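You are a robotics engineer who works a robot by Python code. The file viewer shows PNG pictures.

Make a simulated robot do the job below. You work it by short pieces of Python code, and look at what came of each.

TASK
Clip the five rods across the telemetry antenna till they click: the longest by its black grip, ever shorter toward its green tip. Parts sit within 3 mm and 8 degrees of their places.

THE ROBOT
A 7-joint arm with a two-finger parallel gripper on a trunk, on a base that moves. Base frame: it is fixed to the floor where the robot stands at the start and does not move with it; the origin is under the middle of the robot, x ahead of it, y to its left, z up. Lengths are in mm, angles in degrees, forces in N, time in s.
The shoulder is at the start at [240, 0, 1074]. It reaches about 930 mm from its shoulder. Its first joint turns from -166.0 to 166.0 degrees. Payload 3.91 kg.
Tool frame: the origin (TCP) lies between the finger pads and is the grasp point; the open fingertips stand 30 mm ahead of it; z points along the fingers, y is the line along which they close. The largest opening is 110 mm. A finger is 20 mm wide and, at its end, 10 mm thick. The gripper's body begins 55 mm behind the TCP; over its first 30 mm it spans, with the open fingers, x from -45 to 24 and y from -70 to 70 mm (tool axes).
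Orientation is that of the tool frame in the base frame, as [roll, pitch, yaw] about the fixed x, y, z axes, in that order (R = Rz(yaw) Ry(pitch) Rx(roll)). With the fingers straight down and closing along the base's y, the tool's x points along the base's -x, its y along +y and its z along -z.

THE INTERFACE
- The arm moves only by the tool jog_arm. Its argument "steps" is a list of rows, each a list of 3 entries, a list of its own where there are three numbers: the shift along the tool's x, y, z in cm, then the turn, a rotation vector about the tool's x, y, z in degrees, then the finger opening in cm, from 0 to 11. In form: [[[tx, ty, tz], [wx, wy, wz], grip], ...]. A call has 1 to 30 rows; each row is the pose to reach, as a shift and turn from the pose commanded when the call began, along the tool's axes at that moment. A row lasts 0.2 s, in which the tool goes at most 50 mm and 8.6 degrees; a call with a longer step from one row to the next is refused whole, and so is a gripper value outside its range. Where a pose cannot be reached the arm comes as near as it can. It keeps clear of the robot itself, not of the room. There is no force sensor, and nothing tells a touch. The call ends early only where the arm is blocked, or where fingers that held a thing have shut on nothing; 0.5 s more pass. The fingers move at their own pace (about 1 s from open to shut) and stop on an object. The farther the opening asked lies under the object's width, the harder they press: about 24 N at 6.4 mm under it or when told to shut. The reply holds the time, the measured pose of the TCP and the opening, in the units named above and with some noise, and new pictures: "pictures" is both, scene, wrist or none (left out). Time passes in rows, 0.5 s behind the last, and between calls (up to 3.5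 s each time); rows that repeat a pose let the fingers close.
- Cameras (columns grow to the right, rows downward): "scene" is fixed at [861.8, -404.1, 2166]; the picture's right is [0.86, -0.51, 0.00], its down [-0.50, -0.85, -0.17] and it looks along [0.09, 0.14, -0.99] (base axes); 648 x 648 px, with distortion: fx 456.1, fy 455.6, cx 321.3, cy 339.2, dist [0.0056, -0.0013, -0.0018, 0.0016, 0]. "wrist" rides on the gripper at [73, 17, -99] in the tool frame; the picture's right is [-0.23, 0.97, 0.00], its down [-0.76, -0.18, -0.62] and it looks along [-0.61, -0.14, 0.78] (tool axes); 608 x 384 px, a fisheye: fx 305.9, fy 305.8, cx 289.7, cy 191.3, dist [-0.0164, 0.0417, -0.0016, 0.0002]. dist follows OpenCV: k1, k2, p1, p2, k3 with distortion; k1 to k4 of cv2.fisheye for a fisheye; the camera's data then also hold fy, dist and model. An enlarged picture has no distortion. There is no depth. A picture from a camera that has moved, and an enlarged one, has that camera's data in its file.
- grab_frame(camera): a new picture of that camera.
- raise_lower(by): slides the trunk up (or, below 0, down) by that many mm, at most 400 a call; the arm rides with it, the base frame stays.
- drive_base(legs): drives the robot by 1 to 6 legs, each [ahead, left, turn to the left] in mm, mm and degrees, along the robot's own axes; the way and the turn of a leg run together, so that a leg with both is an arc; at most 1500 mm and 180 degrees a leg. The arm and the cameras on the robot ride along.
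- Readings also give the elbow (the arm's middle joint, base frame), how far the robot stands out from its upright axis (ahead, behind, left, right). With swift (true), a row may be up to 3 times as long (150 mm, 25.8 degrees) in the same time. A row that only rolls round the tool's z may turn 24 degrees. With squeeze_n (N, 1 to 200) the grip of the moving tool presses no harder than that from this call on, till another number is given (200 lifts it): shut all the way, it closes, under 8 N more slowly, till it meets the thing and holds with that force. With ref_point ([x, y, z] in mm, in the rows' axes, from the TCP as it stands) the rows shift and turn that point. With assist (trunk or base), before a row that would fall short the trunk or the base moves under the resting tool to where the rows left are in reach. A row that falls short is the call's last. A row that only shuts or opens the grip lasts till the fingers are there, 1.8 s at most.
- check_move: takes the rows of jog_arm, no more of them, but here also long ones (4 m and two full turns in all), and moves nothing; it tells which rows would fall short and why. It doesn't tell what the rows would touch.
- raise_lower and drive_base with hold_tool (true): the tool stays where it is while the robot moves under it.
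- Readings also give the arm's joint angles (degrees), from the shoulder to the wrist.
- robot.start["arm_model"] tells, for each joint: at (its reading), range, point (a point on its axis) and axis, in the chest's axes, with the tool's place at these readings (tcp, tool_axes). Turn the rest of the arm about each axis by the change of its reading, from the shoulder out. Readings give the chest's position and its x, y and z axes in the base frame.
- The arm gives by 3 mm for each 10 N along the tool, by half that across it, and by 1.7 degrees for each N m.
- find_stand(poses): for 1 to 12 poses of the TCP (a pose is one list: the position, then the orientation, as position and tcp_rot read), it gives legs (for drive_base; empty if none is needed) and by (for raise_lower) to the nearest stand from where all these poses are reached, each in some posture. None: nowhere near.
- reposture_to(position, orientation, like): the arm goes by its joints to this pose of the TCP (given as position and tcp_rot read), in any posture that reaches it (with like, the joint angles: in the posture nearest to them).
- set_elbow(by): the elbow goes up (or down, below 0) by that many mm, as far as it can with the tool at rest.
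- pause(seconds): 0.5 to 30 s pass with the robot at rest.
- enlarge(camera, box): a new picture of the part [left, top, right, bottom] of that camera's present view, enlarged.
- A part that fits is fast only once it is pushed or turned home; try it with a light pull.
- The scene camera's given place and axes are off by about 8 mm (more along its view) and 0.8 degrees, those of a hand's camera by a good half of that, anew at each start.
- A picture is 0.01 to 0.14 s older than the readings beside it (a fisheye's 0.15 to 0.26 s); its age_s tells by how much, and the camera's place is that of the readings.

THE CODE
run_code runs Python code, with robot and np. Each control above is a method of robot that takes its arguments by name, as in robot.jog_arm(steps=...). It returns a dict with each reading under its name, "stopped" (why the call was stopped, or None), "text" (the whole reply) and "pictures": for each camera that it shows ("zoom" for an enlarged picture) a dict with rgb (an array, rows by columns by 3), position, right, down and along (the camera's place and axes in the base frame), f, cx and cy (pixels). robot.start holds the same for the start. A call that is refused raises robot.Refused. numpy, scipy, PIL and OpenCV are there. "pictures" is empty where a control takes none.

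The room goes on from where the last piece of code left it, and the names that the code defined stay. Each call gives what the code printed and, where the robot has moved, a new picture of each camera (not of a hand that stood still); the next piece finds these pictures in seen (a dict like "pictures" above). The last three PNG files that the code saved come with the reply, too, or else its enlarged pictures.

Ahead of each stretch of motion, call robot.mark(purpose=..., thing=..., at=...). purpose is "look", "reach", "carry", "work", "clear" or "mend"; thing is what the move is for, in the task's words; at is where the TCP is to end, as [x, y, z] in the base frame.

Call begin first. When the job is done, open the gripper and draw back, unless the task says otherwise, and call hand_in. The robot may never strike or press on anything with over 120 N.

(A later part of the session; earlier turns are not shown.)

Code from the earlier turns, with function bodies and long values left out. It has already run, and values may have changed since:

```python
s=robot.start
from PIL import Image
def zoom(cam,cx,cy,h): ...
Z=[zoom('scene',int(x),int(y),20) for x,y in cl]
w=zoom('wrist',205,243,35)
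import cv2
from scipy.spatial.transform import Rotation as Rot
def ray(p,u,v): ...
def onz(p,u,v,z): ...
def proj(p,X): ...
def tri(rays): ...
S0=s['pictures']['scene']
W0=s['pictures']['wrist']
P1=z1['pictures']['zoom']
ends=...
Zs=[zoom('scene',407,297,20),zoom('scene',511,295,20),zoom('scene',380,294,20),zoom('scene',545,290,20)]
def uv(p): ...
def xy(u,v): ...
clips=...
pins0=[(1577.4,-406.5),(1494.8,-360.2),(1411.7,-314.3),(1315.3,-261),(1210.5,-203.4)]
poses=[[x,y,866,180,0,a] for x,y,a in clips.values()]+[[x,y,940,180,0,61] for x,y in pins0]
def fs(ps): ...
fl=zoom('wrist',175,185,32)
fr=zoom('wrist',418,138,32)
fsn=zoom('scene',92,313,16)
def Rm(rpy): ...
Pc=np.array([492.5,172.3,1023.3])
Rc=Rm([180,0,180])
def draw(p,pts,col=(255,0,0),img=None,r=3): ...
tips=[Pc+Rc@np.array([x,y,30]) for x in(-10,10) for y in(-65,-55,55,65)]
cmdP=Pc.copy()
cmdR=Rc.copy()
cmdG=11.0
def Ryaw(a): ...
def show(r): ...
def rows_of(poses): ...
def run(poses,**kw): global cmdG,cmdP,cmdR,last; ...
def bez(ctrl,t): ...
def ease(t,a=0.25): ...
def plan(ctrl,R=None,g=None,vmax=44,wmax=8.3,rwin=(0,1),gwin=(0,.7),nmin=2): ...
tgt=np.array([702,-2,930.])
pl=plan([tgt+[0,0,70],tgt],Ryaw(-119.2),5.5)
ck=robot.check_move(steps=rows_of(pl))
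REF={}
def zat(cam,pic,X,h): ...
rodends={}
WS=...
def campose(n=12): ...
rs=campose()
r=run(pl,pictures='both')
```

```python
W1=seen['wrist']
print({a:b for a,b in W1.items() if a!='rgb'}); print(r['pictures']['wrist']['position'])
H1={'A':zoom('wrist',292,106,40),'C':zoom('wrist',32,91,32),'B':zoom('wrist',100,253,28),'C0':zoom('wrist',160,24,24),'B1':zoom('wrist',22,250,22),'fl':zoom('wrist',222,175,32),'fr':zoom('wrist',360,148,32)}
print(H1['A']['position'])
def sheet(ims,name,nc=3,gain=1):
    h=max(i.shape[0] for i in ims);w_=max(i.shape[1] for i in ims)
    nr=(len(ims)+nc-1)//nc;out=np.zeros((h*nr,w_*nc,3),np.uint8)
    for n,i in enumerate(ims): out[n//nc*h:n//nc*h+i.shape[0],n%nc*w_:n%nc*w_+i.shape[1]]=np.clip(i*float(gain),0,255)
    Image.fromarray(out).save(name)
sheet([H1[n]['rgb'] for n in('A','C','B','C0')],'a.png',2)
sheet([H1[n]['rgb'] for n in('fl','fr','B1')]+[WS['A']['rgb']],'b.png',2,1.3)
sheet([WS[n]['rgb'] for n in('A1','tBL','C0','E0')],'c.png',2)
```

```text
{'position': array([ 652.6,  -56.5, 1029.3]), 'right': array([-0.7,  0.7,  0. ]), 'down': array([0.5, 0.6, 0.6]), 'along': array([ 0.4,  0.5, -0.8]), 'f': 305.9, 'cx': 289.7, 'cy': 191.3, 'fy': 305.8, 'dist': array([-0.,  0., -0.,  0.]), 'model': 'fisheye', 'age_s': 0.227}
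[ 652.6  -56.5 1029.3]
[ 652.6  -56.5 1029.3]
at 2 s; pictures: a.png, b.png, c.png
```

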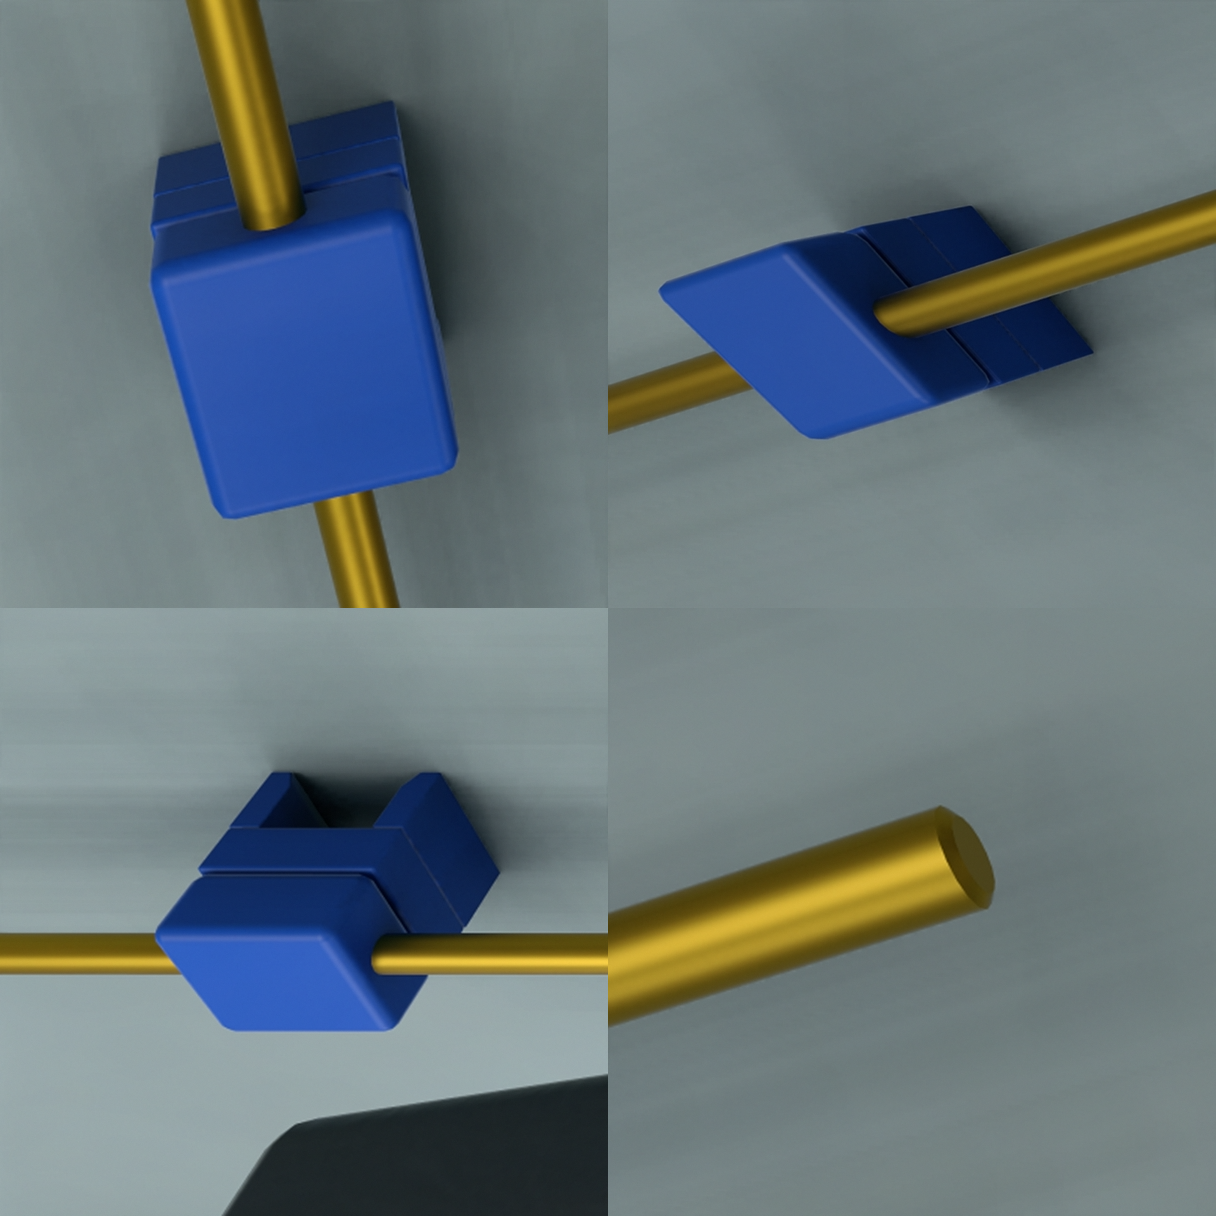

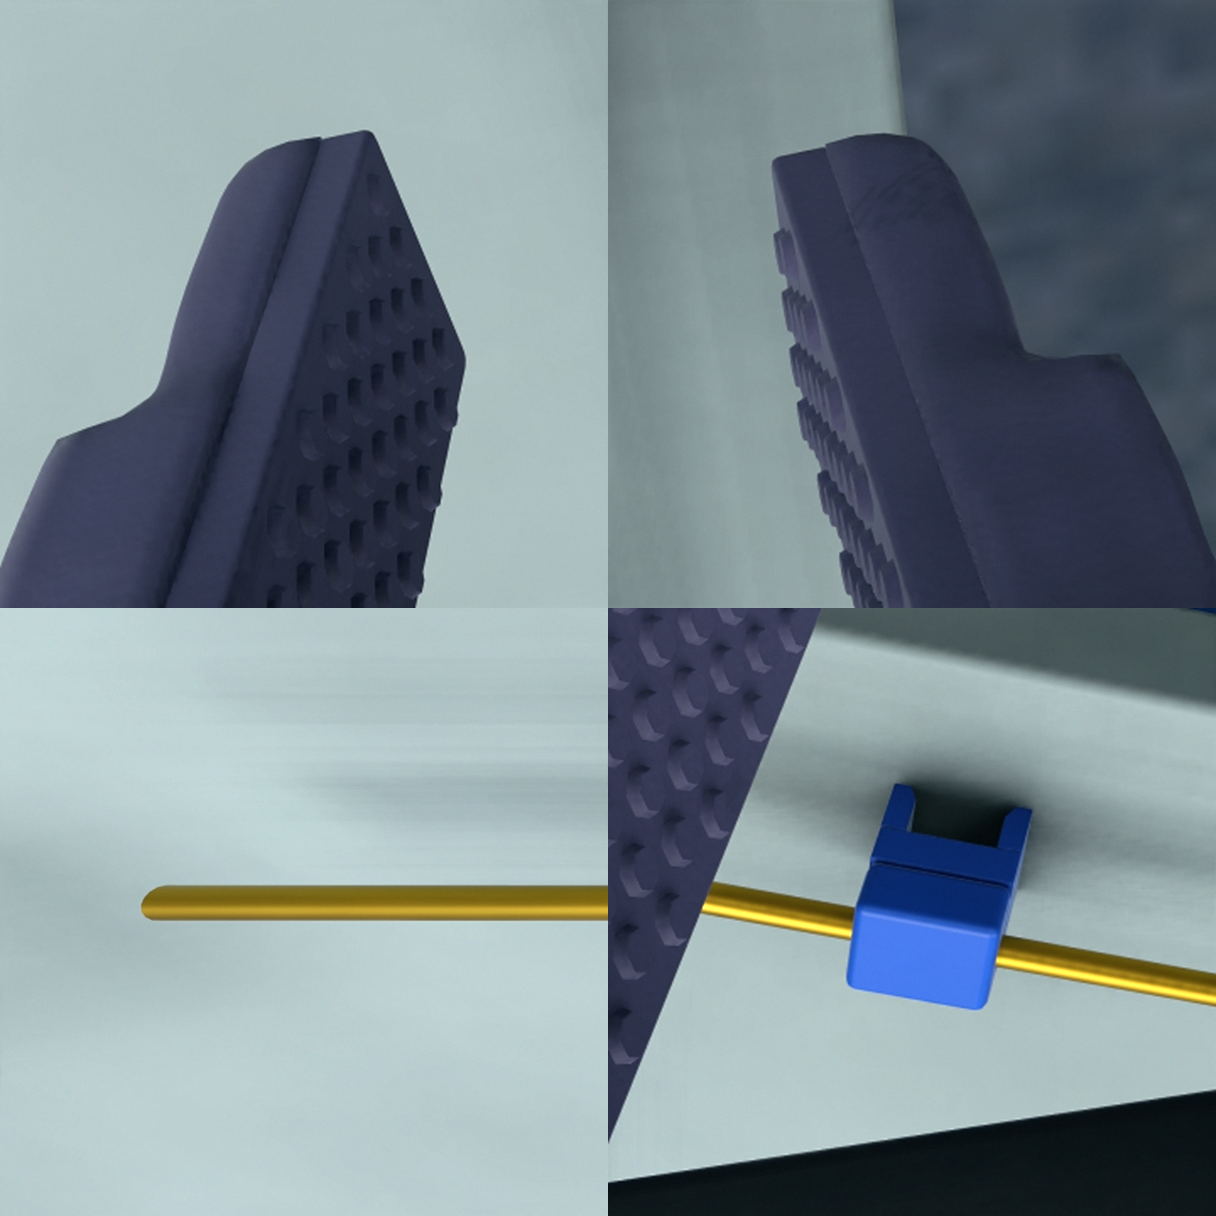

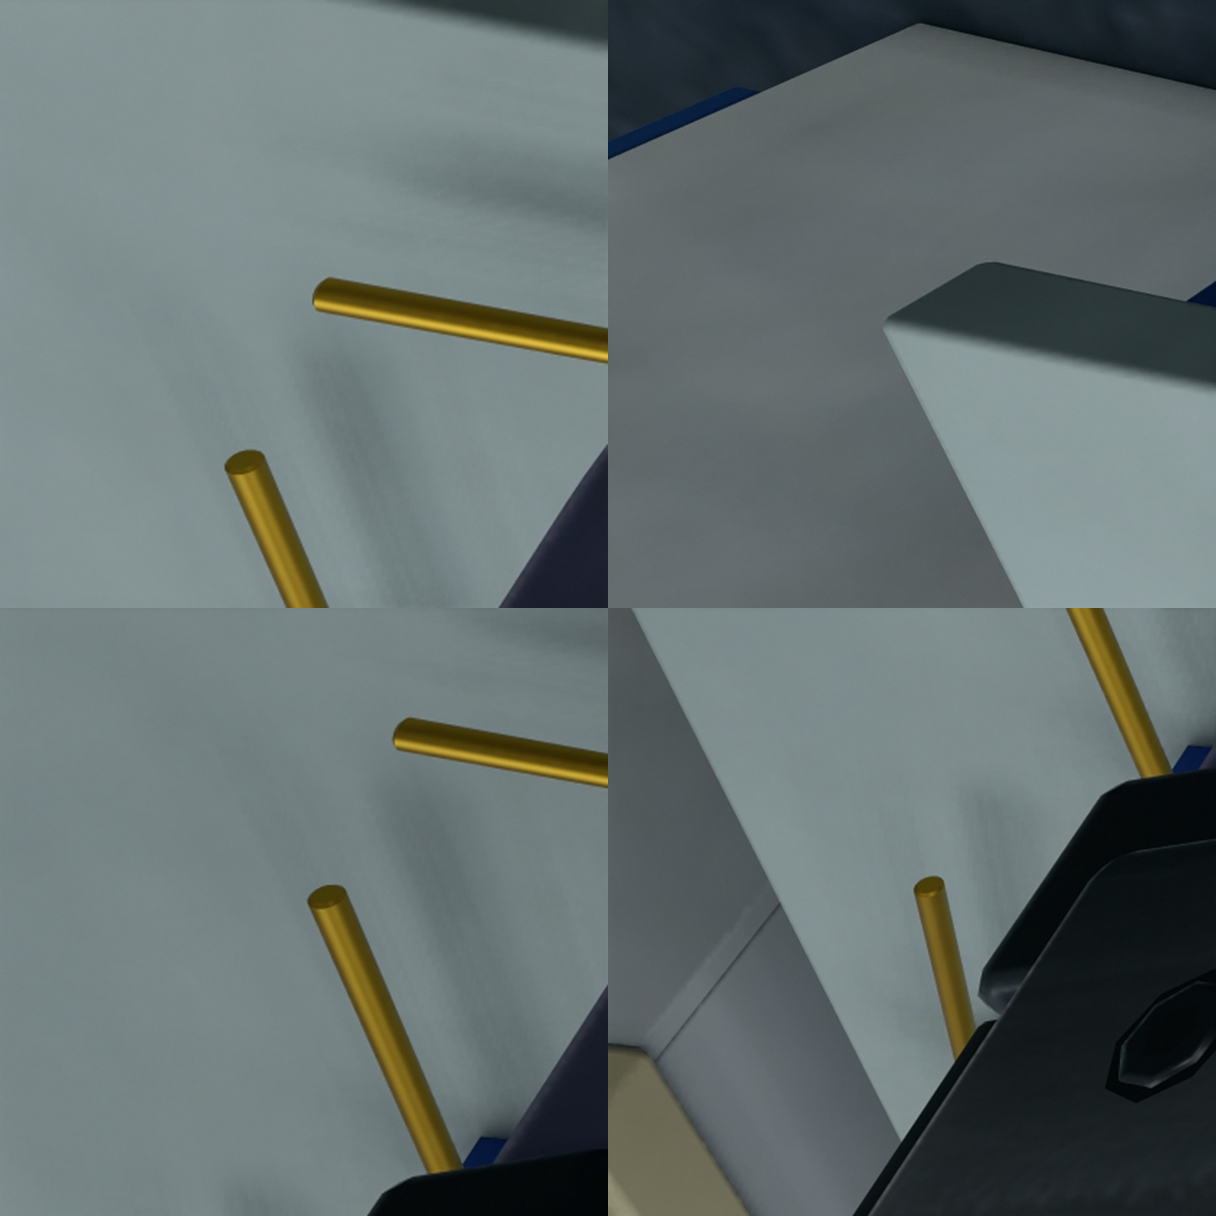

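```python
from scipy import ndimage as ndi
np.set_printoptions(precision=2,suppress=True,linewidth=160)
def camR(p):
    M=np.stack([p['right'],p['down'],p['along']],1);u_,_,vt=np.linalg.svd(M);return u_@vt
mounts=[]
for rd,p in((s,W0),(r,W1)):
    Rt=Rm(rd['tcp_rot']);mounts.append((Rt.T@(p['position']-rd['position']),Rt.T@camR(p)));print(mounts[-1][0],mounts[-1][1].T.ravel()*100)
MP=np.mean([m[0] for m in mounts],0);MR=Rot.from_matrix([m[1] for m in mounts]).mean().as_matrix()
def toolpose(p):
    Rt=camR(p)@MR.T;return p['position']-Rt@MP,Rt
def bluemask(p,seed=None):
    im=cv2.GaussianBlur(p['rgb'].astype(np.float32),(0,0),0.8)
    m=((im[...,2]-im[...,0])/(im[...,2]+im[...,0]+8)>0.3)&((im[...,2]-im[...,1])/(im[...,2]+im[...,1]+8)>0.12)
    m=ndi.binary_opening(m,iterations=2)
    lab,n=ndi.label(ndi.binary_dilation(m,iterations=4))
    sz=ndi.sum(m,lab,range(1,n+1))
    if seed is None: i=np.argmax(sz)+1
    else:
        cs=np.array(ndi.center_of_mass(m,lab,range(1,n+1)))[:,::-1];d=np.linalg.norm(cs-seed,axis=1);d[sz<1500]=1e9;i=np.argmin(d)+1
    return m&(lab==i)
def yellowmask(p):
    im=cv2.GaussianBlur(p['rgb'].astype(np.float32),(0,0),0.8)
    m=((im[...,0]-im[...,2])/(im[...,2]+im[...,0]+8)>0.14)
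    return ndi.binary_opening(m,iterations=2)
TH=np.radians(np.arange(0,360,15));DIRS=np.stack([np.cos(TH),np.sin(TH)],1)
def support(m):
    yy,xx=np.nonzero(m&~ndi.binary_erosion(m));return (np.stack([xx,yy],1)@DIRS.T).max(0)+0.3
def rodend(p,seed=None):
    m=yellowmask(p);lab,n=ndi.label(m);H_,W_=m.shape
    seed=np.array([W_/2,H_/2]) if seed is None else np.array(seed)
    yy,xx=np.nonzero(m);i=lab[yy,xx][np.argmin((xx-seed[0])**2+(yy-seed[1])**2)]
    yy,xx=np.nonzero(lab==i);Q=np.stack([xx,yy],1).astype(float)
    c=Q.mean(0);d=np.linalg.svd(Q-c,full_matrices=False)[2][0]
    if (seed-c)@d<0:d=-d
    t=(Q-c)@d; nn=np.array([-d[1],d[0]]); sel=(t>t.max()-70)&(t<t.max()-20)
    return c+d*(np.sort(t)[-5]+0.3)+nn*((Q[sel]-c)@nn).mean()
sph=np.array([[np.cos(e)*np.cos(a),np.cos(e)*np.sin(a),np.sin(e)] for e in np.radians([0,22.5,45,67.5,90]) for a in np.radians([0,22.5,45,67.5,90])])
def clippts(a,b,h,rr):
    out=[]
    for sx in(-1,1):
        for sy in(-1,1):
            out.append([[sx*a/2,sy*b/2,0]])
            out.append((np.array([a/2-rr,b/2-rr,h-rr])+rr*sph)*[sx,sy,1])
    return np.vstack(out)
def Rz(a): return Rot.from_euler('z',a,degrees=True).as_matrix()
def Rv(v): return Rot.from_rotvec(np.radians(v)).as_matrix()
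PAR={};PRI={};OBS=[]
def addpar(n,v,sig,mu=None):
    v=np.atleast_1d(np.array(v,float));PAR[n]=v;PRI[n]=(v.copy() if mu is None else np.array(mu,float),np.ones_like(v)*sig)
addpar('sc',np.zeros(6),[6,6,9,.6,.6,.6]);addpar('wc',np.zeros(6),[3.5,3.5,5,.35,.35,.35])
addpar('zt',816,30);addpar('dim',[26,24,36,2,29],[3,3,5,1,5]);addpar('pad',[10,0.3,30],[.7,.7,.7]);addpar('bias',[0,0],[2,1])
for n,L in zip('ABCDE',(351,327,302,278,254)): addpar(n,[*clips[n],L],[50,50,10,30])
def shot(n,gap=None):
    if 'n_'+n not in PAR: addpar('n_'+n,np.zeros(6),[.35,.35,.35,.13,.13,.13])
def truetool(P,sh,p):
    t,R=p.setdefault('_tp',None) or p.__setitem__('_tp',toolpose(p)) or p['_tp']
    e=P['n_'+sh];return t+e[:3],Rv(e[3:])@R
def truecam(P,sh,p):
    if sh=='scene':
        if '_R' not in p: p['_R']=camR(p)
        R=p['_R'];e=P['sc'];return p['position']+R@e[:3],R@Rv(e[3:])
    t,R=(np.zeros(3),np.eye(3)) if sh=='tool' else truetool(P,sh,p)
    e=P['wc'];return t+R@(MP+MR@e[:3]),R@MR@Rv(e[3:])
def pj(P,sh,p,X):
    o,R=truecam(P,sh,p);c=(np.atleast_2d(X)-o)@R
    return c[:,:2]/c[:,2:]*p['f']+[p['cx'],p['cy']]
def fixed(sh,p):
    o,R=truecam(PAR,sh,p);q={k:v for k,v in p.items() if k[0]!='_'};q.update(position=o,right=R[:,0],down=R[:,1],along=R[:,2]);return q
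def tablepose(n): return lambda P:(np.array([P[n][0],P[n][1],P['zt'][0]]),Rz(P[n][2]))
def obs_clip(name,sh,p,posef,sig=3,seed=None,use=None):
    sp=support(bluemask(p,seed));bi=0 if sh=='scene' else 1
    def f(P):
        t,R=posef(P);X=clippts(*P['dim'][:4])@R.T+t
        e=((pj(P,sh,p,X)@DIRS.T).max(0)+P['bias'][bi]-sp)/sig
        return e if use is None else e[use]
    OBS.append((name,f))
def obs_pt(name,sh,p,uvp,Xf,sig=1.5):
    uvp=np.array(uvp,float);OBS.append((name,lambda P:(pj(P,sh,p,Xf(P))[0]-uvp)/sig))
def endf(n,j,posef=None):
    posef=posef or tablepose(n)
    def f(P):
        t,R=posef(P);return t+R@np.array([(2*j-1)*P[n][3]/2,0,P['dim'][4]])
    return f
def padf(sx,sy,gap): return lambda P:np.array([sx*P['pad'][0],sy*(gap/2+P['pad'][1]),P['pad'][2]])
class Rec(dict):
    def __getitem__(s_,k): s_.used.add(k);return dict.__getitem__(s_,k)
def solve(it=8,verbose=True,keys=None):
    global COV,IDX
    names=list(PAR);IDX={};i=0
    for n in names: IDX[n]=slice(i,i+len(PAR[n]));i+=len(PAR[n])
    N=i
    deps=[]
    for nm,f in OBS:
        R_=Rec(PAR);R_.used=set();f(R_);deps.append(R_.used)
    for k_ in range(it):
        Hs=np.zeros((N,N));g=np.zeros(N)
        for n in names:
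            mu,sg=PRI[n];ii=np.arange(N)[IDX[n]];Hs[ii,ii]+=1/sg**2;g[ii]+=(PAR[n]-mu)/sg**2
        for (nm,f),dp in zip(OBS,deps):
            e=f(PAR);cols=[];J=[]
            for n in dp:
                for j in range(len(PAR[n])):
                    PAR[n][j]+=1e-4;J.append((f(PAR)-e)/1e-4);PAR[n][j]-=1e-4;cols.append(IDX[n].start+j)
            J=np.array(J).T;wt=1/np.maximum(1,np.abs(e)/2)
            Hs[np.ix_(cols,cols)]+=J.T@(J*wt[:,None]);g[cols]+=J.T@(e*wt)
        dx=-np.linalg.solve(Hs,g)
        for n in names: PAR[n]+=dx[IDX[n]]
        if np.abs(dx).max()<0.01:break
    COV=np.linalg.inv(Hs);sd=np.sqrt(np.diag(COV))
    for n in (keys or names): print(n,PAR[n],'+-',sd[IDX[n]])
    print({nm:round(float(np.sqrt(np.mean(f(PAR)**2))),1) for nm,f in OBS if verbose or np.sqrt(np.mean(f(PAR)**2))>1.2})
shot('s0');shot('h1')
for n in 'ABCDE':
    obs_clip('s'+n,'scene',REF[n],tablepose(n))
    for j in(0,1): obs_pt('s%s%d'%(n,j),'scene',REF[n+str(j)],rodend(REF[n+str(j)]),endf(n,j))
obs_clip('w0A','s0',WS['A'],tablepose('A'))
obs_pt('w0A1','s0',WS['A1'],(319,293),endf('A',1),3)
obs_pt('w0C0','s0',WS['A1'],(244,461),endf('C',0))
obs_pt('w0E0','s0',WS['E0'],(929-608,885-608),endf('E',0))
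for n in 'ABC': obs_clip('h1'+n,'h1',H1[n],tablepose(n))
obs_pt('h1C0','h1',H1['C0'],(971-608,856-608),endf('C',0),2)
obs_pt('h1B1','h1',H1['B1'],(158,902-608),endf('B',1),4)
for nm,p,uvp,sx,sy,gap in[('a',fl,(379,134),1,-1,110),('b',fl,(498,353),-1,-1,110),('c',fr,(722-608,166),1,1,110),('d',fr,(722-608,438),-1,1,110),
   ('e',H1['fl'],(371,127),1,-1,55),('f',H1['fl'],(467,359),-1,-1,55),('g',H1['fr'],(771-608,158),1,1,55)]:
    obs_pt('pad'+nm,'tool',p,uvp,padf(sx,sy,gap),6 if nm=='d' else 2.5)
solve()
```

```text
[ 74.6  17.3 -99.1] [-22.86  97.35   0.1  -76.2  -17.83 -62.26 -60.59 -14.31  78.25]
[ 73.06  17.42 -99.78] [-22.55  97.42   0.24 -76.16 -17.47 -62.4  -60.75 -14.26  78.14]
sc [ -0.4   -5.79 -22.34  -0.2    0.28  -0.01] +- [4.47 4.19 4.67 0.17 0.18 0.15]
wc [-0.6  -2.27 -3.18  0.54  0.22  0.26] +- [0.37 0.53 0.86 0.11 0.13 0.08]
zt [814.46] +- [1.23]
dim [26.21 24.17 31.09  1.72 25.72] +- [0.25 0.23 0.36 0.26 0.4 ]
pad [ 9.74  0.89 30.14] +- [0.1  0.2  0.69]
bias [-0.84 -0.26] +- [0.62 0.78]
A [ 702.33    1.56 -119.32  356.98] +- [0.48 0.46 0.17 1.31]
B [984.69 -27.72 -43.02 332.92] +- [1.31 0.9  0.17 1.28]
C [ 847.89 -177.27  -29.01  308.18] +- [1.03 0.78 0.15 1.16]
D [ 876.66 -403.12  -34.43  284.36] +- [1.53 1.47 0.17 1.16]
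E [ 767.11 -249.15  -23.67  259.38] +- [0.97 0.95 0.17 1.03]
n_s0 [ 0.05 -0.02 -0.25  0.32  0.08  0.22] +- [0.34 0.34 0.34 0.11 0.11 0.1 ]
n_h1 [-0.05  0.01  0.22 -0.09 -0.21 -0.22] +- [0.34 0.34 0.34 0.11 0.1  0.12]
{'sA': 0.3, 'sA0': 0.4, 'sA1': 0.8, 'sB': 0.3, 'sB0': 0.4, 'sB1': 0.4, 'sC': 0.7, 'sC0': 0.7, 'sC1': 1.1, 'sD': 0.5, 'sD0': 0.1, 'sD1': 0.0, 'sE': 1.0, 'sE0': 0.4, 'sE1': 1.4, 'w0A': 0.5, 'w0A1': 5.3, 'w0C0': 303.9, 'w0E0': 171.5, 'h1A': 0.2, 'h1B': 0.3, 'h1C': 0.2, 'h1C0': 1.1, 'h1B1': 0.7, 'pada': 0.5, 'padb': 0.2, 'padc': 0.1, 'padd': 0.3, 'pade': 0.5, 'padf': 0.2, 'padg': 0.0}
at 2 s; pictures: none, as the robot has not moved
```

```python
OBS[:]=[o for o in OBS if o[0] not in('w0C0','w0E0')]
obs_pt('w0E0','s0',WS['A1'],(244,461),endf('E',0))
obs_pt('w0D0','s0',WS['E0'],(929-608,885-608),endf('D',0))
MP=np.array([73.3,17.1,-99.2])
az=np.arctan2(17,73);el=np.arcsin(0.7817)
rt=np.array([-np.sin(az),np.cos(az),0]);al=np.array([-np.cos(az)*np.cos(el),-np.sin(az)*np.cos(el),np.sin(el)]);MR=np.stack([rt,np.cross(al,rt),al],1)
for d in(WS,H1):
    for p in d.values(): p.pop('_tp',None)
solve()
for p in(W0,W1):
    t,R=toolpose(p);print(t,Rot.from_matrix(R).as_euler('xyz',degrees=True))
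am=s['arm_model']
def fk(q):
    T=np.eye(4)
    for qi,a0,pt,ax in zip(q,am['at'],am['point'],am['axis']):
        ax=np.array(ax)/np.linalg.norm(ax);R=Rv(ax*(qi-a0));M=np.eye(4);M[:3,:3]=R;M[:3,3]=pt-R@pt;T=T@M
    return T[:3,:3]@am['tcp']+T[:3,3],T[:3,:3]@np.array(am['tool_axes']).T
def fkw(rd):
    t,R=fk(rd['joint angles']);C=np.array(rd['chest axes']).T
    return C@t+rd['chest position'],Rot.from_matrix(C@R).as_euler('xyz',degrees=True)
print(fkw(s),fkw(r))
```

```text
sc [-4.99 -6.18 -4.67 -0.24  0.24 -0.09] +- [4.31 4.13 3.65 0.17 0.18 0.13]
wc [ 0.18 -2.91 -3.98  0.41 -0.08  0.15] +- [0.34 0.53 0.86 0.11 0.12 0.08]
zt [818.56] +- [1.04]
dim [25.63 23.6  30.63  1.66 25.06] +- [0.23 0.21 0.35 0.26 0.37]
pad [ 9.78  0.94 30.03] +- [0.1  0.2  0.69]
bias [-0.28  0.56] +- [0.61 0.77]
A [ 700.89   -0.37 -119.25  351.76] +- [0.45 0.4  0.15 0.99]
B [978.96 -28.68 -42.95 327.85] +- [1.   0.82 0.15 0.99]
C [ 844.57 -176.03  -28.98  303.32] +- [0.88 0.72 0.14 0.88]
D [ 873.17 -398.35  -34.32  280.03] +- [1.31 1.19 0.16 0.92]
E [ 765.13 -246.82  -23.7   255.45] +- [0.87 0.83 0.15 0.76]
n_s0 [ 0.05  0.04 -0.    0.03 -0.03  0.08] +- [0.34 0.34 0.33 0.1  0.11 0.09]
n_h1 [-0.04 -0.07 -0.01 -0.08  0.01 -0.05] +- [0.34 0.34 0.33 0.11 0.09 0.1 ]
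{'sA': 0.2, 'sA0': 0.3, 'sA1': 0.5, 'sB': 0.3, 'sB0': 0.3, 'sB1': 0.3, 'sC': 0.6, 'sC0': 1.1, 'sC1': 1.0, 'sD': 0.6, 'sD0': 0.1, 'sD1': 0.1, 'sE': 0.9, 'sE0': 0.9, 'sE1': 1.1, 'w0A': 0.1, 'w0A1': 0.6, 'h1A': 0.2, 'h1B': 0.2, 'h1C': 0.2, 'h1C0': 0.6, 'h1B1': 0.1, 'pada': 0.5, 'padb': 0.1, 'padc': 0.2, 'padd': 0.2, 'pade': 0.3, 'padf': 0.1, 'padg': 0.1, 'w0E0': 0.6, 'w0D0': 0.4}
[ 491.42  172.5  1023.3 ] [179.94   0.01 179.99]
[703.08  -0.99 929.92] [ 179.84   -0.1  -119.32]
(array([ 492.3 ,  172.03, 1022.78]), array([180.  ,  -0.03, 179.95])) (array([703.48,  -1.64, 929.9 ]), array([ 179.72,   -0.12, -119.32]))
at 2 s; pictures: none, as the robot has not moved
```

```python
def onplane(p,u,v,P0,n):
    o,d=ray(p,u,v);return o+d*((P0-o)@n)/(d@n)
q=fixed('h1',H1['B']);t,R=tablepose('B')(PAR)
for nm,(u,v) in dict(l0=(273,772),l1=(292,772),l2=(294,782),l3=(260,827),l4=(231,827),r0=(440,772),r1=(423,772),r2=(406,783),r3=(374,827),r4=(402,827),p0=(198,870),p1=(370,872)).items():
    print(nm,R.T@(onplane(q,u,v-608,t+R@[0,-PAR['dim'][1]/2,0],R[:,1])-t))
# post: bottom and top of the front right edge
for zi,(b0,t0) in zip(Zs[:2],[((384,408),(449,325)),((1028-648,393),(1167-648,308))]):
    q=fixed('scene',zi)
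    B=onz(q,*b0,818.5+10);o,d=ray(q,*t0)
    print(B,tri([(o,d),(B,np.array([0,0,1.]))]))
q=fixed('scene',Zs[0]);print(np.linalg.norm(onz(q,550,211,915)-onz(q,552,289,915)))
sheet([REF['pin%d'%i]['rgb'][174:474,174:474].repeat(2,0).repeat(2,1) for i in range(5)],'a.png',3)
```

```text
l0 [ 12.82 -11.8   -0.14]
l1 [  9.9  -11.8   -0.15]
l2 [  8.4  -11.8    1.89]
l3 [  8.29 -11.8   10.84]
l4 [ 12.63 -11.8   10.85]
r0 [-12.91 -11.8   -0.22]
r1 [-10.29 -11.8   -0.21]
r2 [ -8.88 -11.8    2.04]
r3 [ -8.79 -11.8   10.79]
r4 [-12.98 -11.8   10.78]
p0 [ 12.51 -11.8   19.02]
p1 [-12.91 -11.8   19.33]
[1269.42 -248.7   828.5 ] (array([1269.36, -248.52,  891.84]), [np.float64(0.1885472341732275), np.float64(0.18854723417336267)])
[1544.13 -400.51  828.5 ] (array([1544.13, -400.28,  891.41]), [np.float64(0.22532756581082478), np.float64(0.22532756581074587)])
14.904746659415782
at 2 s; pictures: a.png
```

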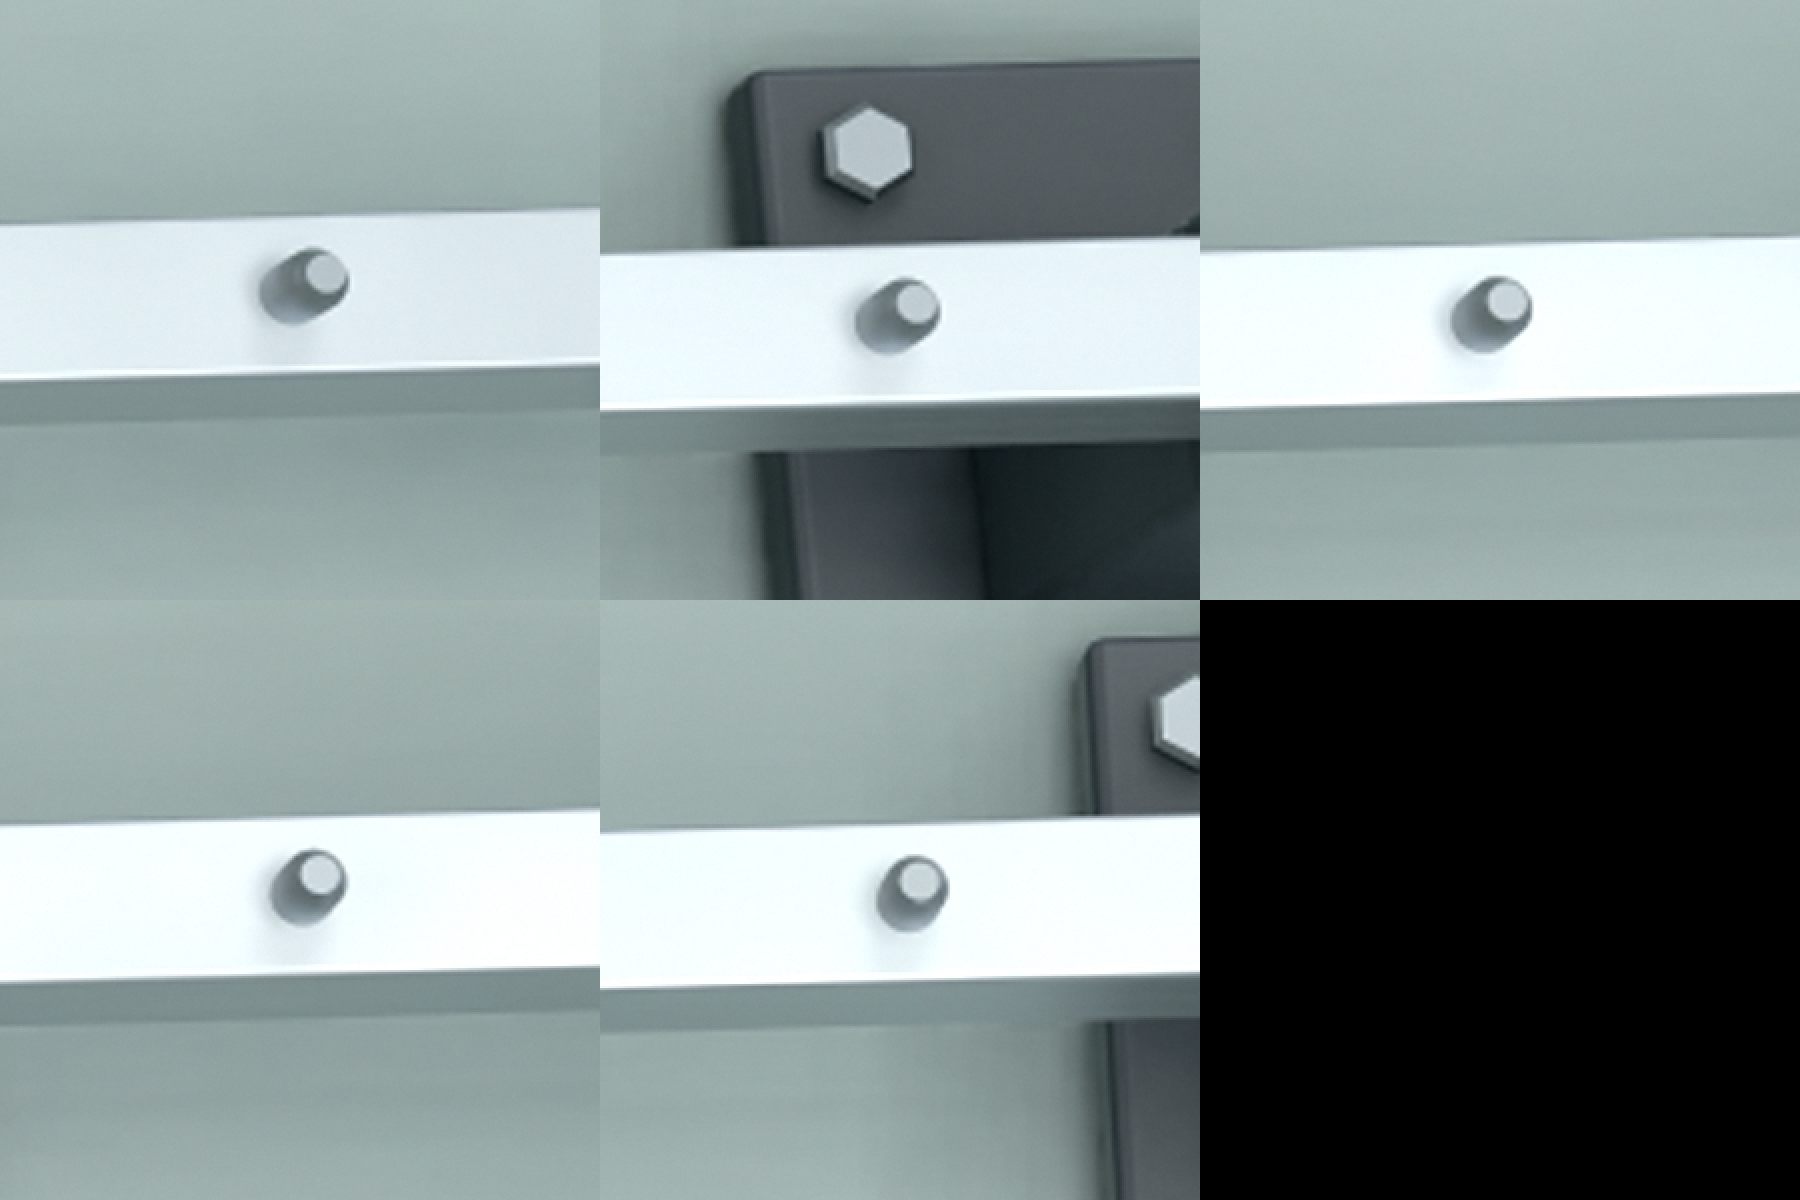

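```python
tg=np.array([700.1,-0.9,864.5])
robot.mark(purpose='reach',thing='longest rod',at=tg.tolist())
pl=plan([tg],Ryaw(-119.2),4.0,vmax=25,gwin=(0,1))
pl.append((pl[-1][0],pl[-1][1],0.0))
r=run(pl,pictures='wrist')
G1={'A':zoom('wrist',290,155,48)}
print(toolpose(G1['A'])[0],fkw(r))
```

```text
{'stopped': None, 'time_s': 4.2, 'position': [699.5, -1.0, 864.8], 'tcp_rot': [180.0, -0.2, -119.3], 'finger_gap': 23.3, 'joint angles': [-55.0, 102.1, 98.8, 112.1, -98.3, -77.4, -115.9], 'elbow': [469.5, 268.1, 1144.8], 'robot x, y, heading': [0.8, 5.5, 0.1], 'chest position': [139.2, -0.1, 1073.1]}
cmd [700.1  -0.9 864.5] err [-0.6 -0.1  0.3] [-0.17  0.1  -0.1 ]
[700.4   -1.21 865.06] (array([699.4 ,  -1.09, 864.8 ]), array([ 179.95,   -0.17, -119.34]))
at 4 s; pictures: scene, wrist, 081_zoom.png
```

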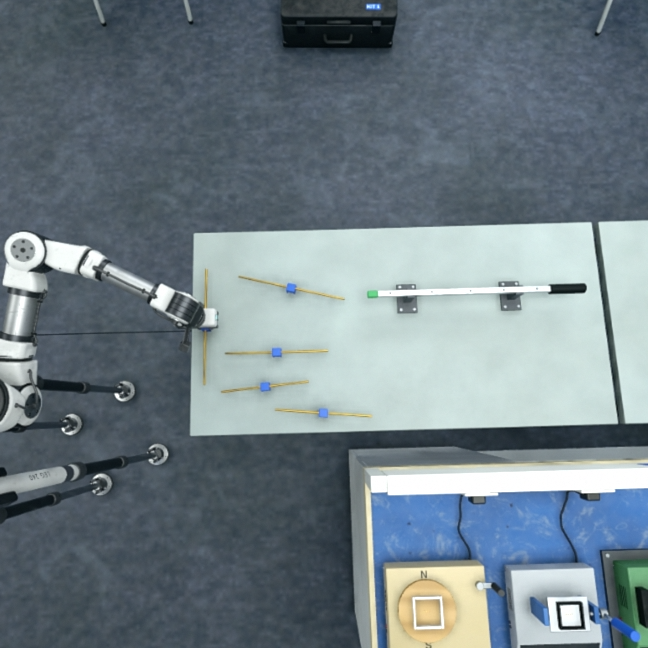

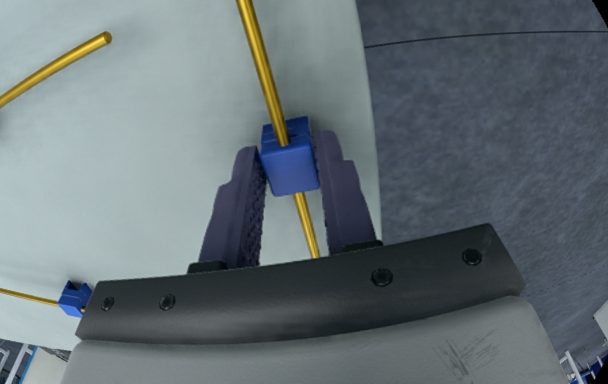

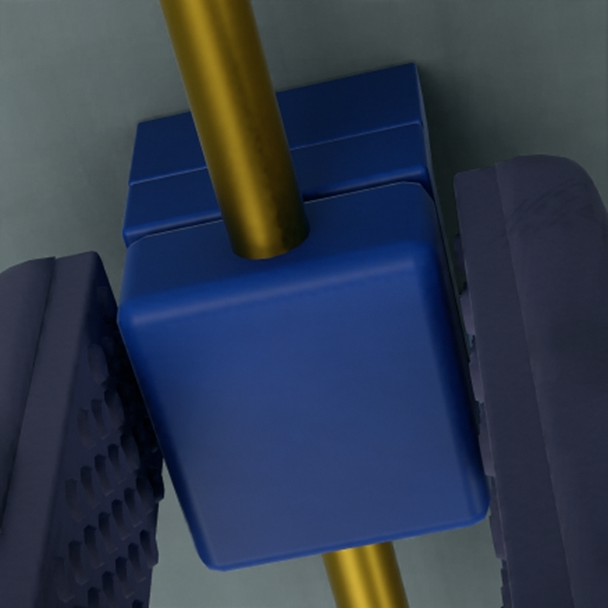

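```python
G1['C0']=zoom('wrist',104,40,24);G1['B']=zoom('wrist',76,298,24)
G1['sA0']=zat('scene',S0,rodends['A0'],16);G1['sA1']=zat('scene',S0,rodends['A1'],16)
def leg_to(cur,tgt_):
    d=Rz(-cur[2])[:2,:2]@(np.array(tgt_[:2])-np.array(cur[:2]));th=np.radians((tgt_[2]-cur[2]+180)%360-180)
    if abs(th)>1e-4: d=Rz(-np.degrees(th)/2)[:2,:2]@d*(th/2)/np.sin(th/2)
    return [round(float(d[0]),1),round(float(d[1]),1),round(float(np.degrees(th)),1)]
wp=[(0,0,0),(*xy(-450,0),-29.05),(*xy(0,-450),-119.05),(*xy(460,-335),-119.05)]
legs=[leg_to(a,b) for a,b in zip(wp,wp[1:])];print(np.array(wp),legs)
robot.mark(purpose='carry',thing='longest rod',at=[1578,-406,932])
tg=np.array([620,120,1000.])
r=run(plan([cmdP+[0,0,110],tg],Ryaw(-150),rwin=(0.3,1)),pictures='wrist')
L1={'A':zoom('wrist',290,155,48)};WL1=r['pictures']['wrist']
```

```text
[[   0.      0.      0.  ]
 [ 412.21  504.01  -29.05]
 [1024.11  678.89 -119.05]
 [1370.4   354.99 -119.05]] [[275.6, 597.7, -29.1], [0.0, 706.9, -90.0], [115.0, 460.0, 0.0]]
{'stopped': None, 'time_s': 6.0, 'position': [619.5, 120.9, 999.2], 'tcp_rot': [-179.8, 0.0, -150.2], 'finger_gap': 23.2, 'joint angles': [-81.0, 105.6, 77.8, 120.5, -109.7, -92.0, -71.4], 'elbow': [328.9, 336.9, 1180.7], 'robot x, y, heading': [0.8, 5.5, 0.1], 'chest position': [139.2, -0.1, 1073.2]}
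cmd [ 620.  120. 1000.] err [-0.5  0.9 -0.8] [-0.17 -0.1  -0.2 ]
at 6 s; pictures: scene, wrist, 085_zoom.png, 086_zoom.png, 088_zoom.png
```

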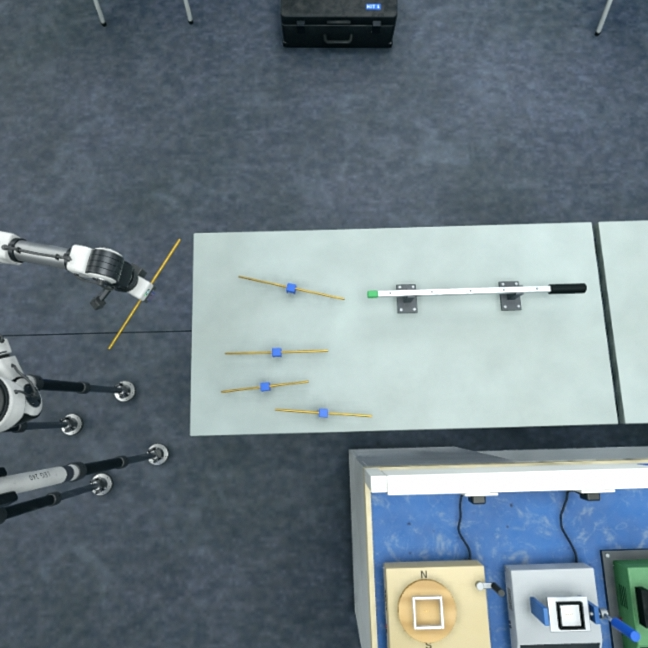

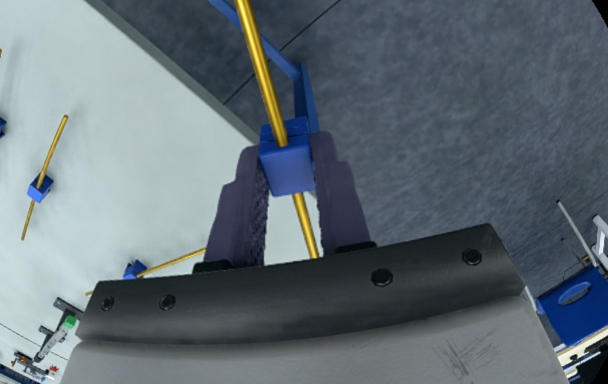

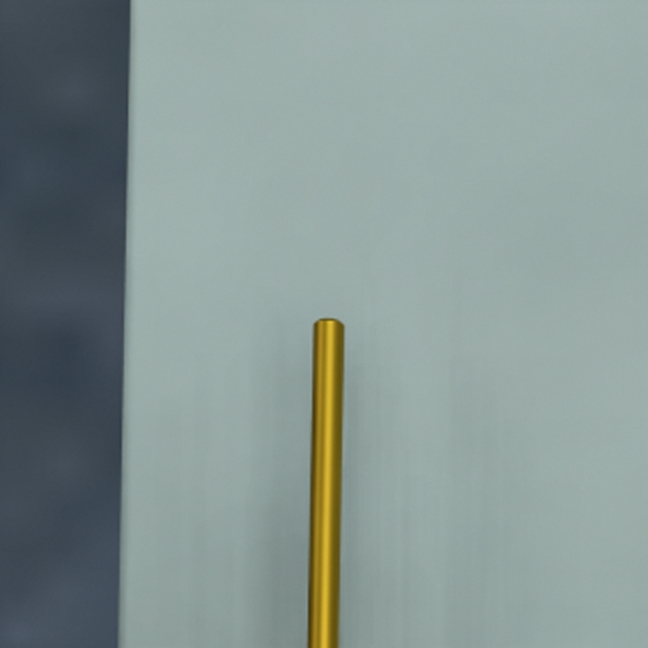

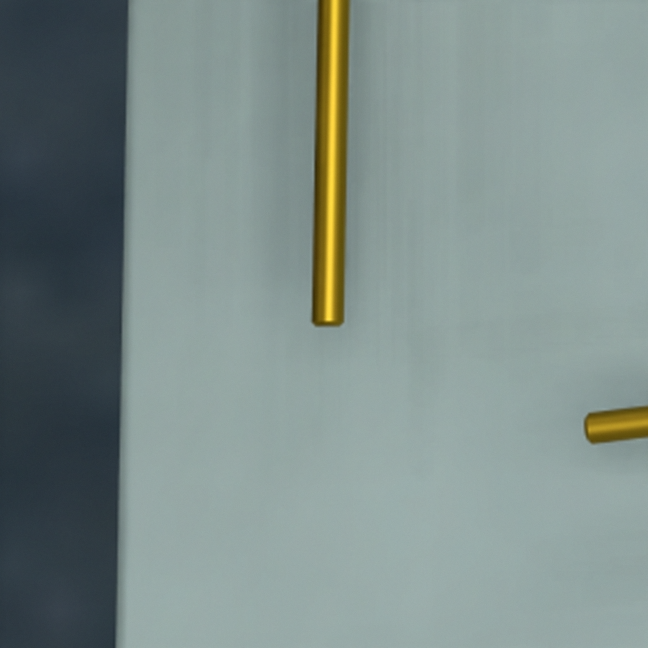

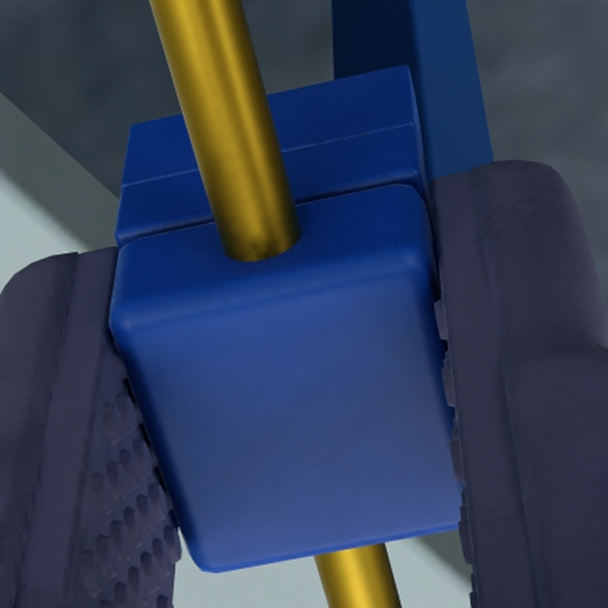

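```python
L1.update(C=zoom('wrist',40,188,24),C0=zoom('wrist',65,118,20),C1=zoom('wrist',24,238,20),ant=zoom('wrist',58,330,45))
t,R=toolpose(WL1)
for j in(0,1): L1['sA%d'%j]=zat('scene',S0,t+R@[(2*j-1)*176,0,21],16)
rL1=r
rd=robot.drive_base(legs=legs[:2]);print(rd['text'])
```

```text
time_s: 16.6
position: [825.3, 95.0, 997.7]
tcp_rot: [-179.8, 0.0, 91.6]
finger_gap: 23.2
joint angles: [-80.8, 105.6, 77.9, 120.5, -109.6, -91.9, -71.6]
elbow: [1152.9, 252.2, 1176.8]
trunk travel left (down, up): [-589.0, 94.0]
robot x, y, heading: [1013.9, 697.9, -118.3]
stands out: [671.0, 340.0, 409.0, 340.0]
chest position: [948.1, 575.5, 1073.6]
chest axes: [[-0.4745, -0.8803, 0.0], [0.8803, -0.4745, 0.0004], [-0.0004, 0.0002, 1.0]]
cut short: leg 2
at 17 s; pictures: scene, wrist, 093_zoom.png, 094_zoom.png, 095_zoom.png
```

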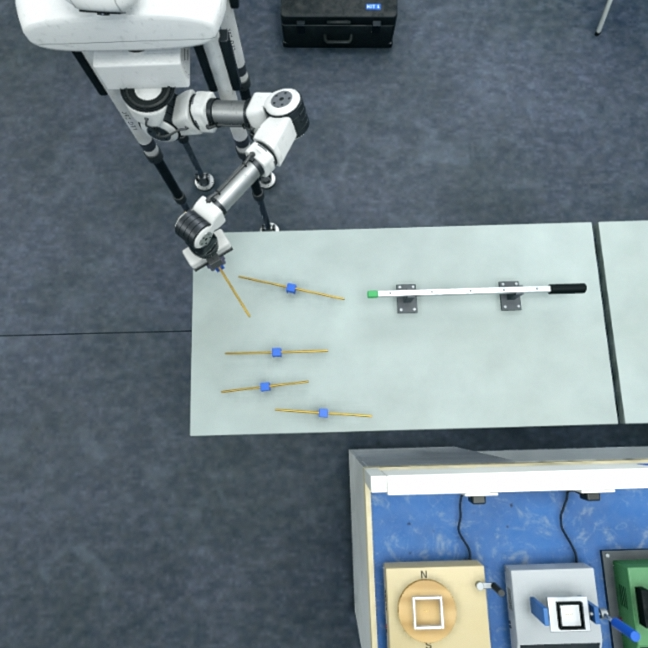

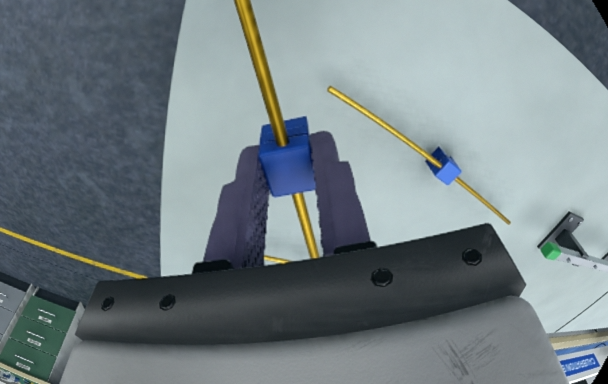

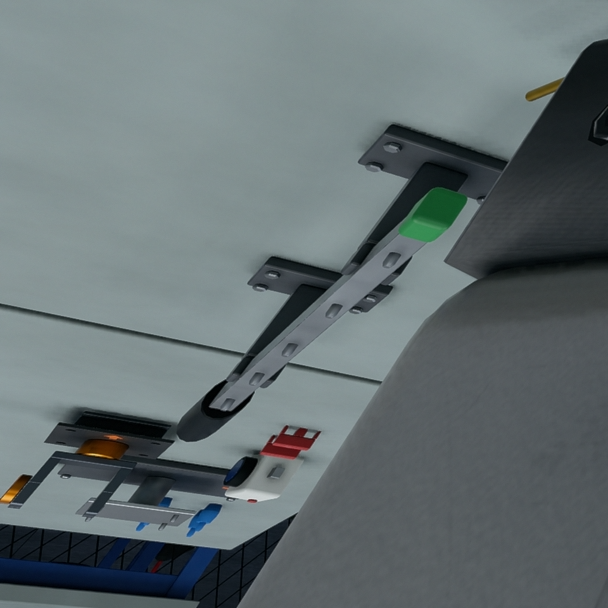

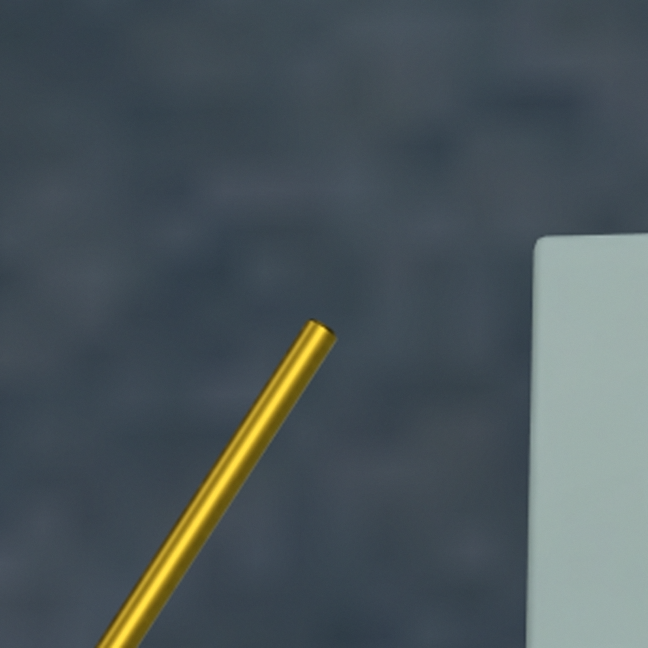

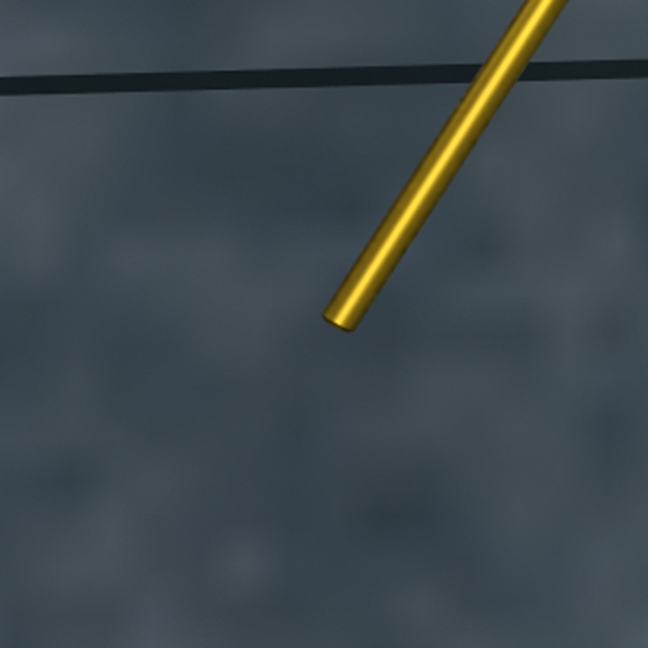

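```python
print({k:v for k,v in rd.items() if k not in('pictures','text')})
WD1=seen['wrist'];print(toolpose(WD1)[0],fkw(rd), uv(rd['robot x, y, heading']))
D1={'A':zoom('wrist',290,155,48),'B':zoom('wrist',444,165,28),'B0':zoom('wrist',333,91,20),'B1':zoom('wrist',508,221,20),'ant':zoom('wrist',570,248,37)}
t,R=toolpose(WD1);D1['sA0']=zat('scene',S0,t+R@[-176,0,21],16)
zz=zoom('scene',190,150,150)
sheet([D1[n]['rgb'] for n in('A','B','B0','B1','ant','sA0')],'a.png',3)
Image.fromarray(zz['rgb']).save('b.png')
rr=fs(poses[1:]);
if rr['legs']:
    c=np.array(rd['robot x, y, heading']);print(uv(c[:2]+Rz(c[2])[:2,:2]@rr['legs'][0][:2]))
```

```text
{'stopped': None, 'time_s': 16.6, 'position': [825.3, 95.0, 997.7], 'tcp_rot': [-179.8, 0.0, 91.6], 'finger_gap': 23.2, 'joint angles': [-80.8, 105.6, 77.9, 120.5, -109.6, -91.9, -71.6], 'elbow': [1152.9, 252.2, 1176.8], 'trunk travel left (down, up)': [-589.0, 94.0], 'robot x, y, heading': [1013.9, 697.9, -118.3], 'stands out': [671.0, 340.0, 409.0, 340.0], 'chest position': [948.1, 575.5, 1073.6], 'chest axes': [[-0.4745, -0.8803, 0.0], [0.8803, -0.4745, 0.0004], [-0.0004, 0.0002, 1.0]], 'cut short': 'leg 2'}
[824.43  95.79 997.29] (array([825.72,  96.18, 997.81]), array([-179.77,    0.02,   91.54])) [ -18.16 -461.66]
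legs: [[225.0, 525.0, 0.0]]
by: -100.0
[ 509.75 -243.55]
at 17 s; pictures: scene, wrist, a.png, b.png
```

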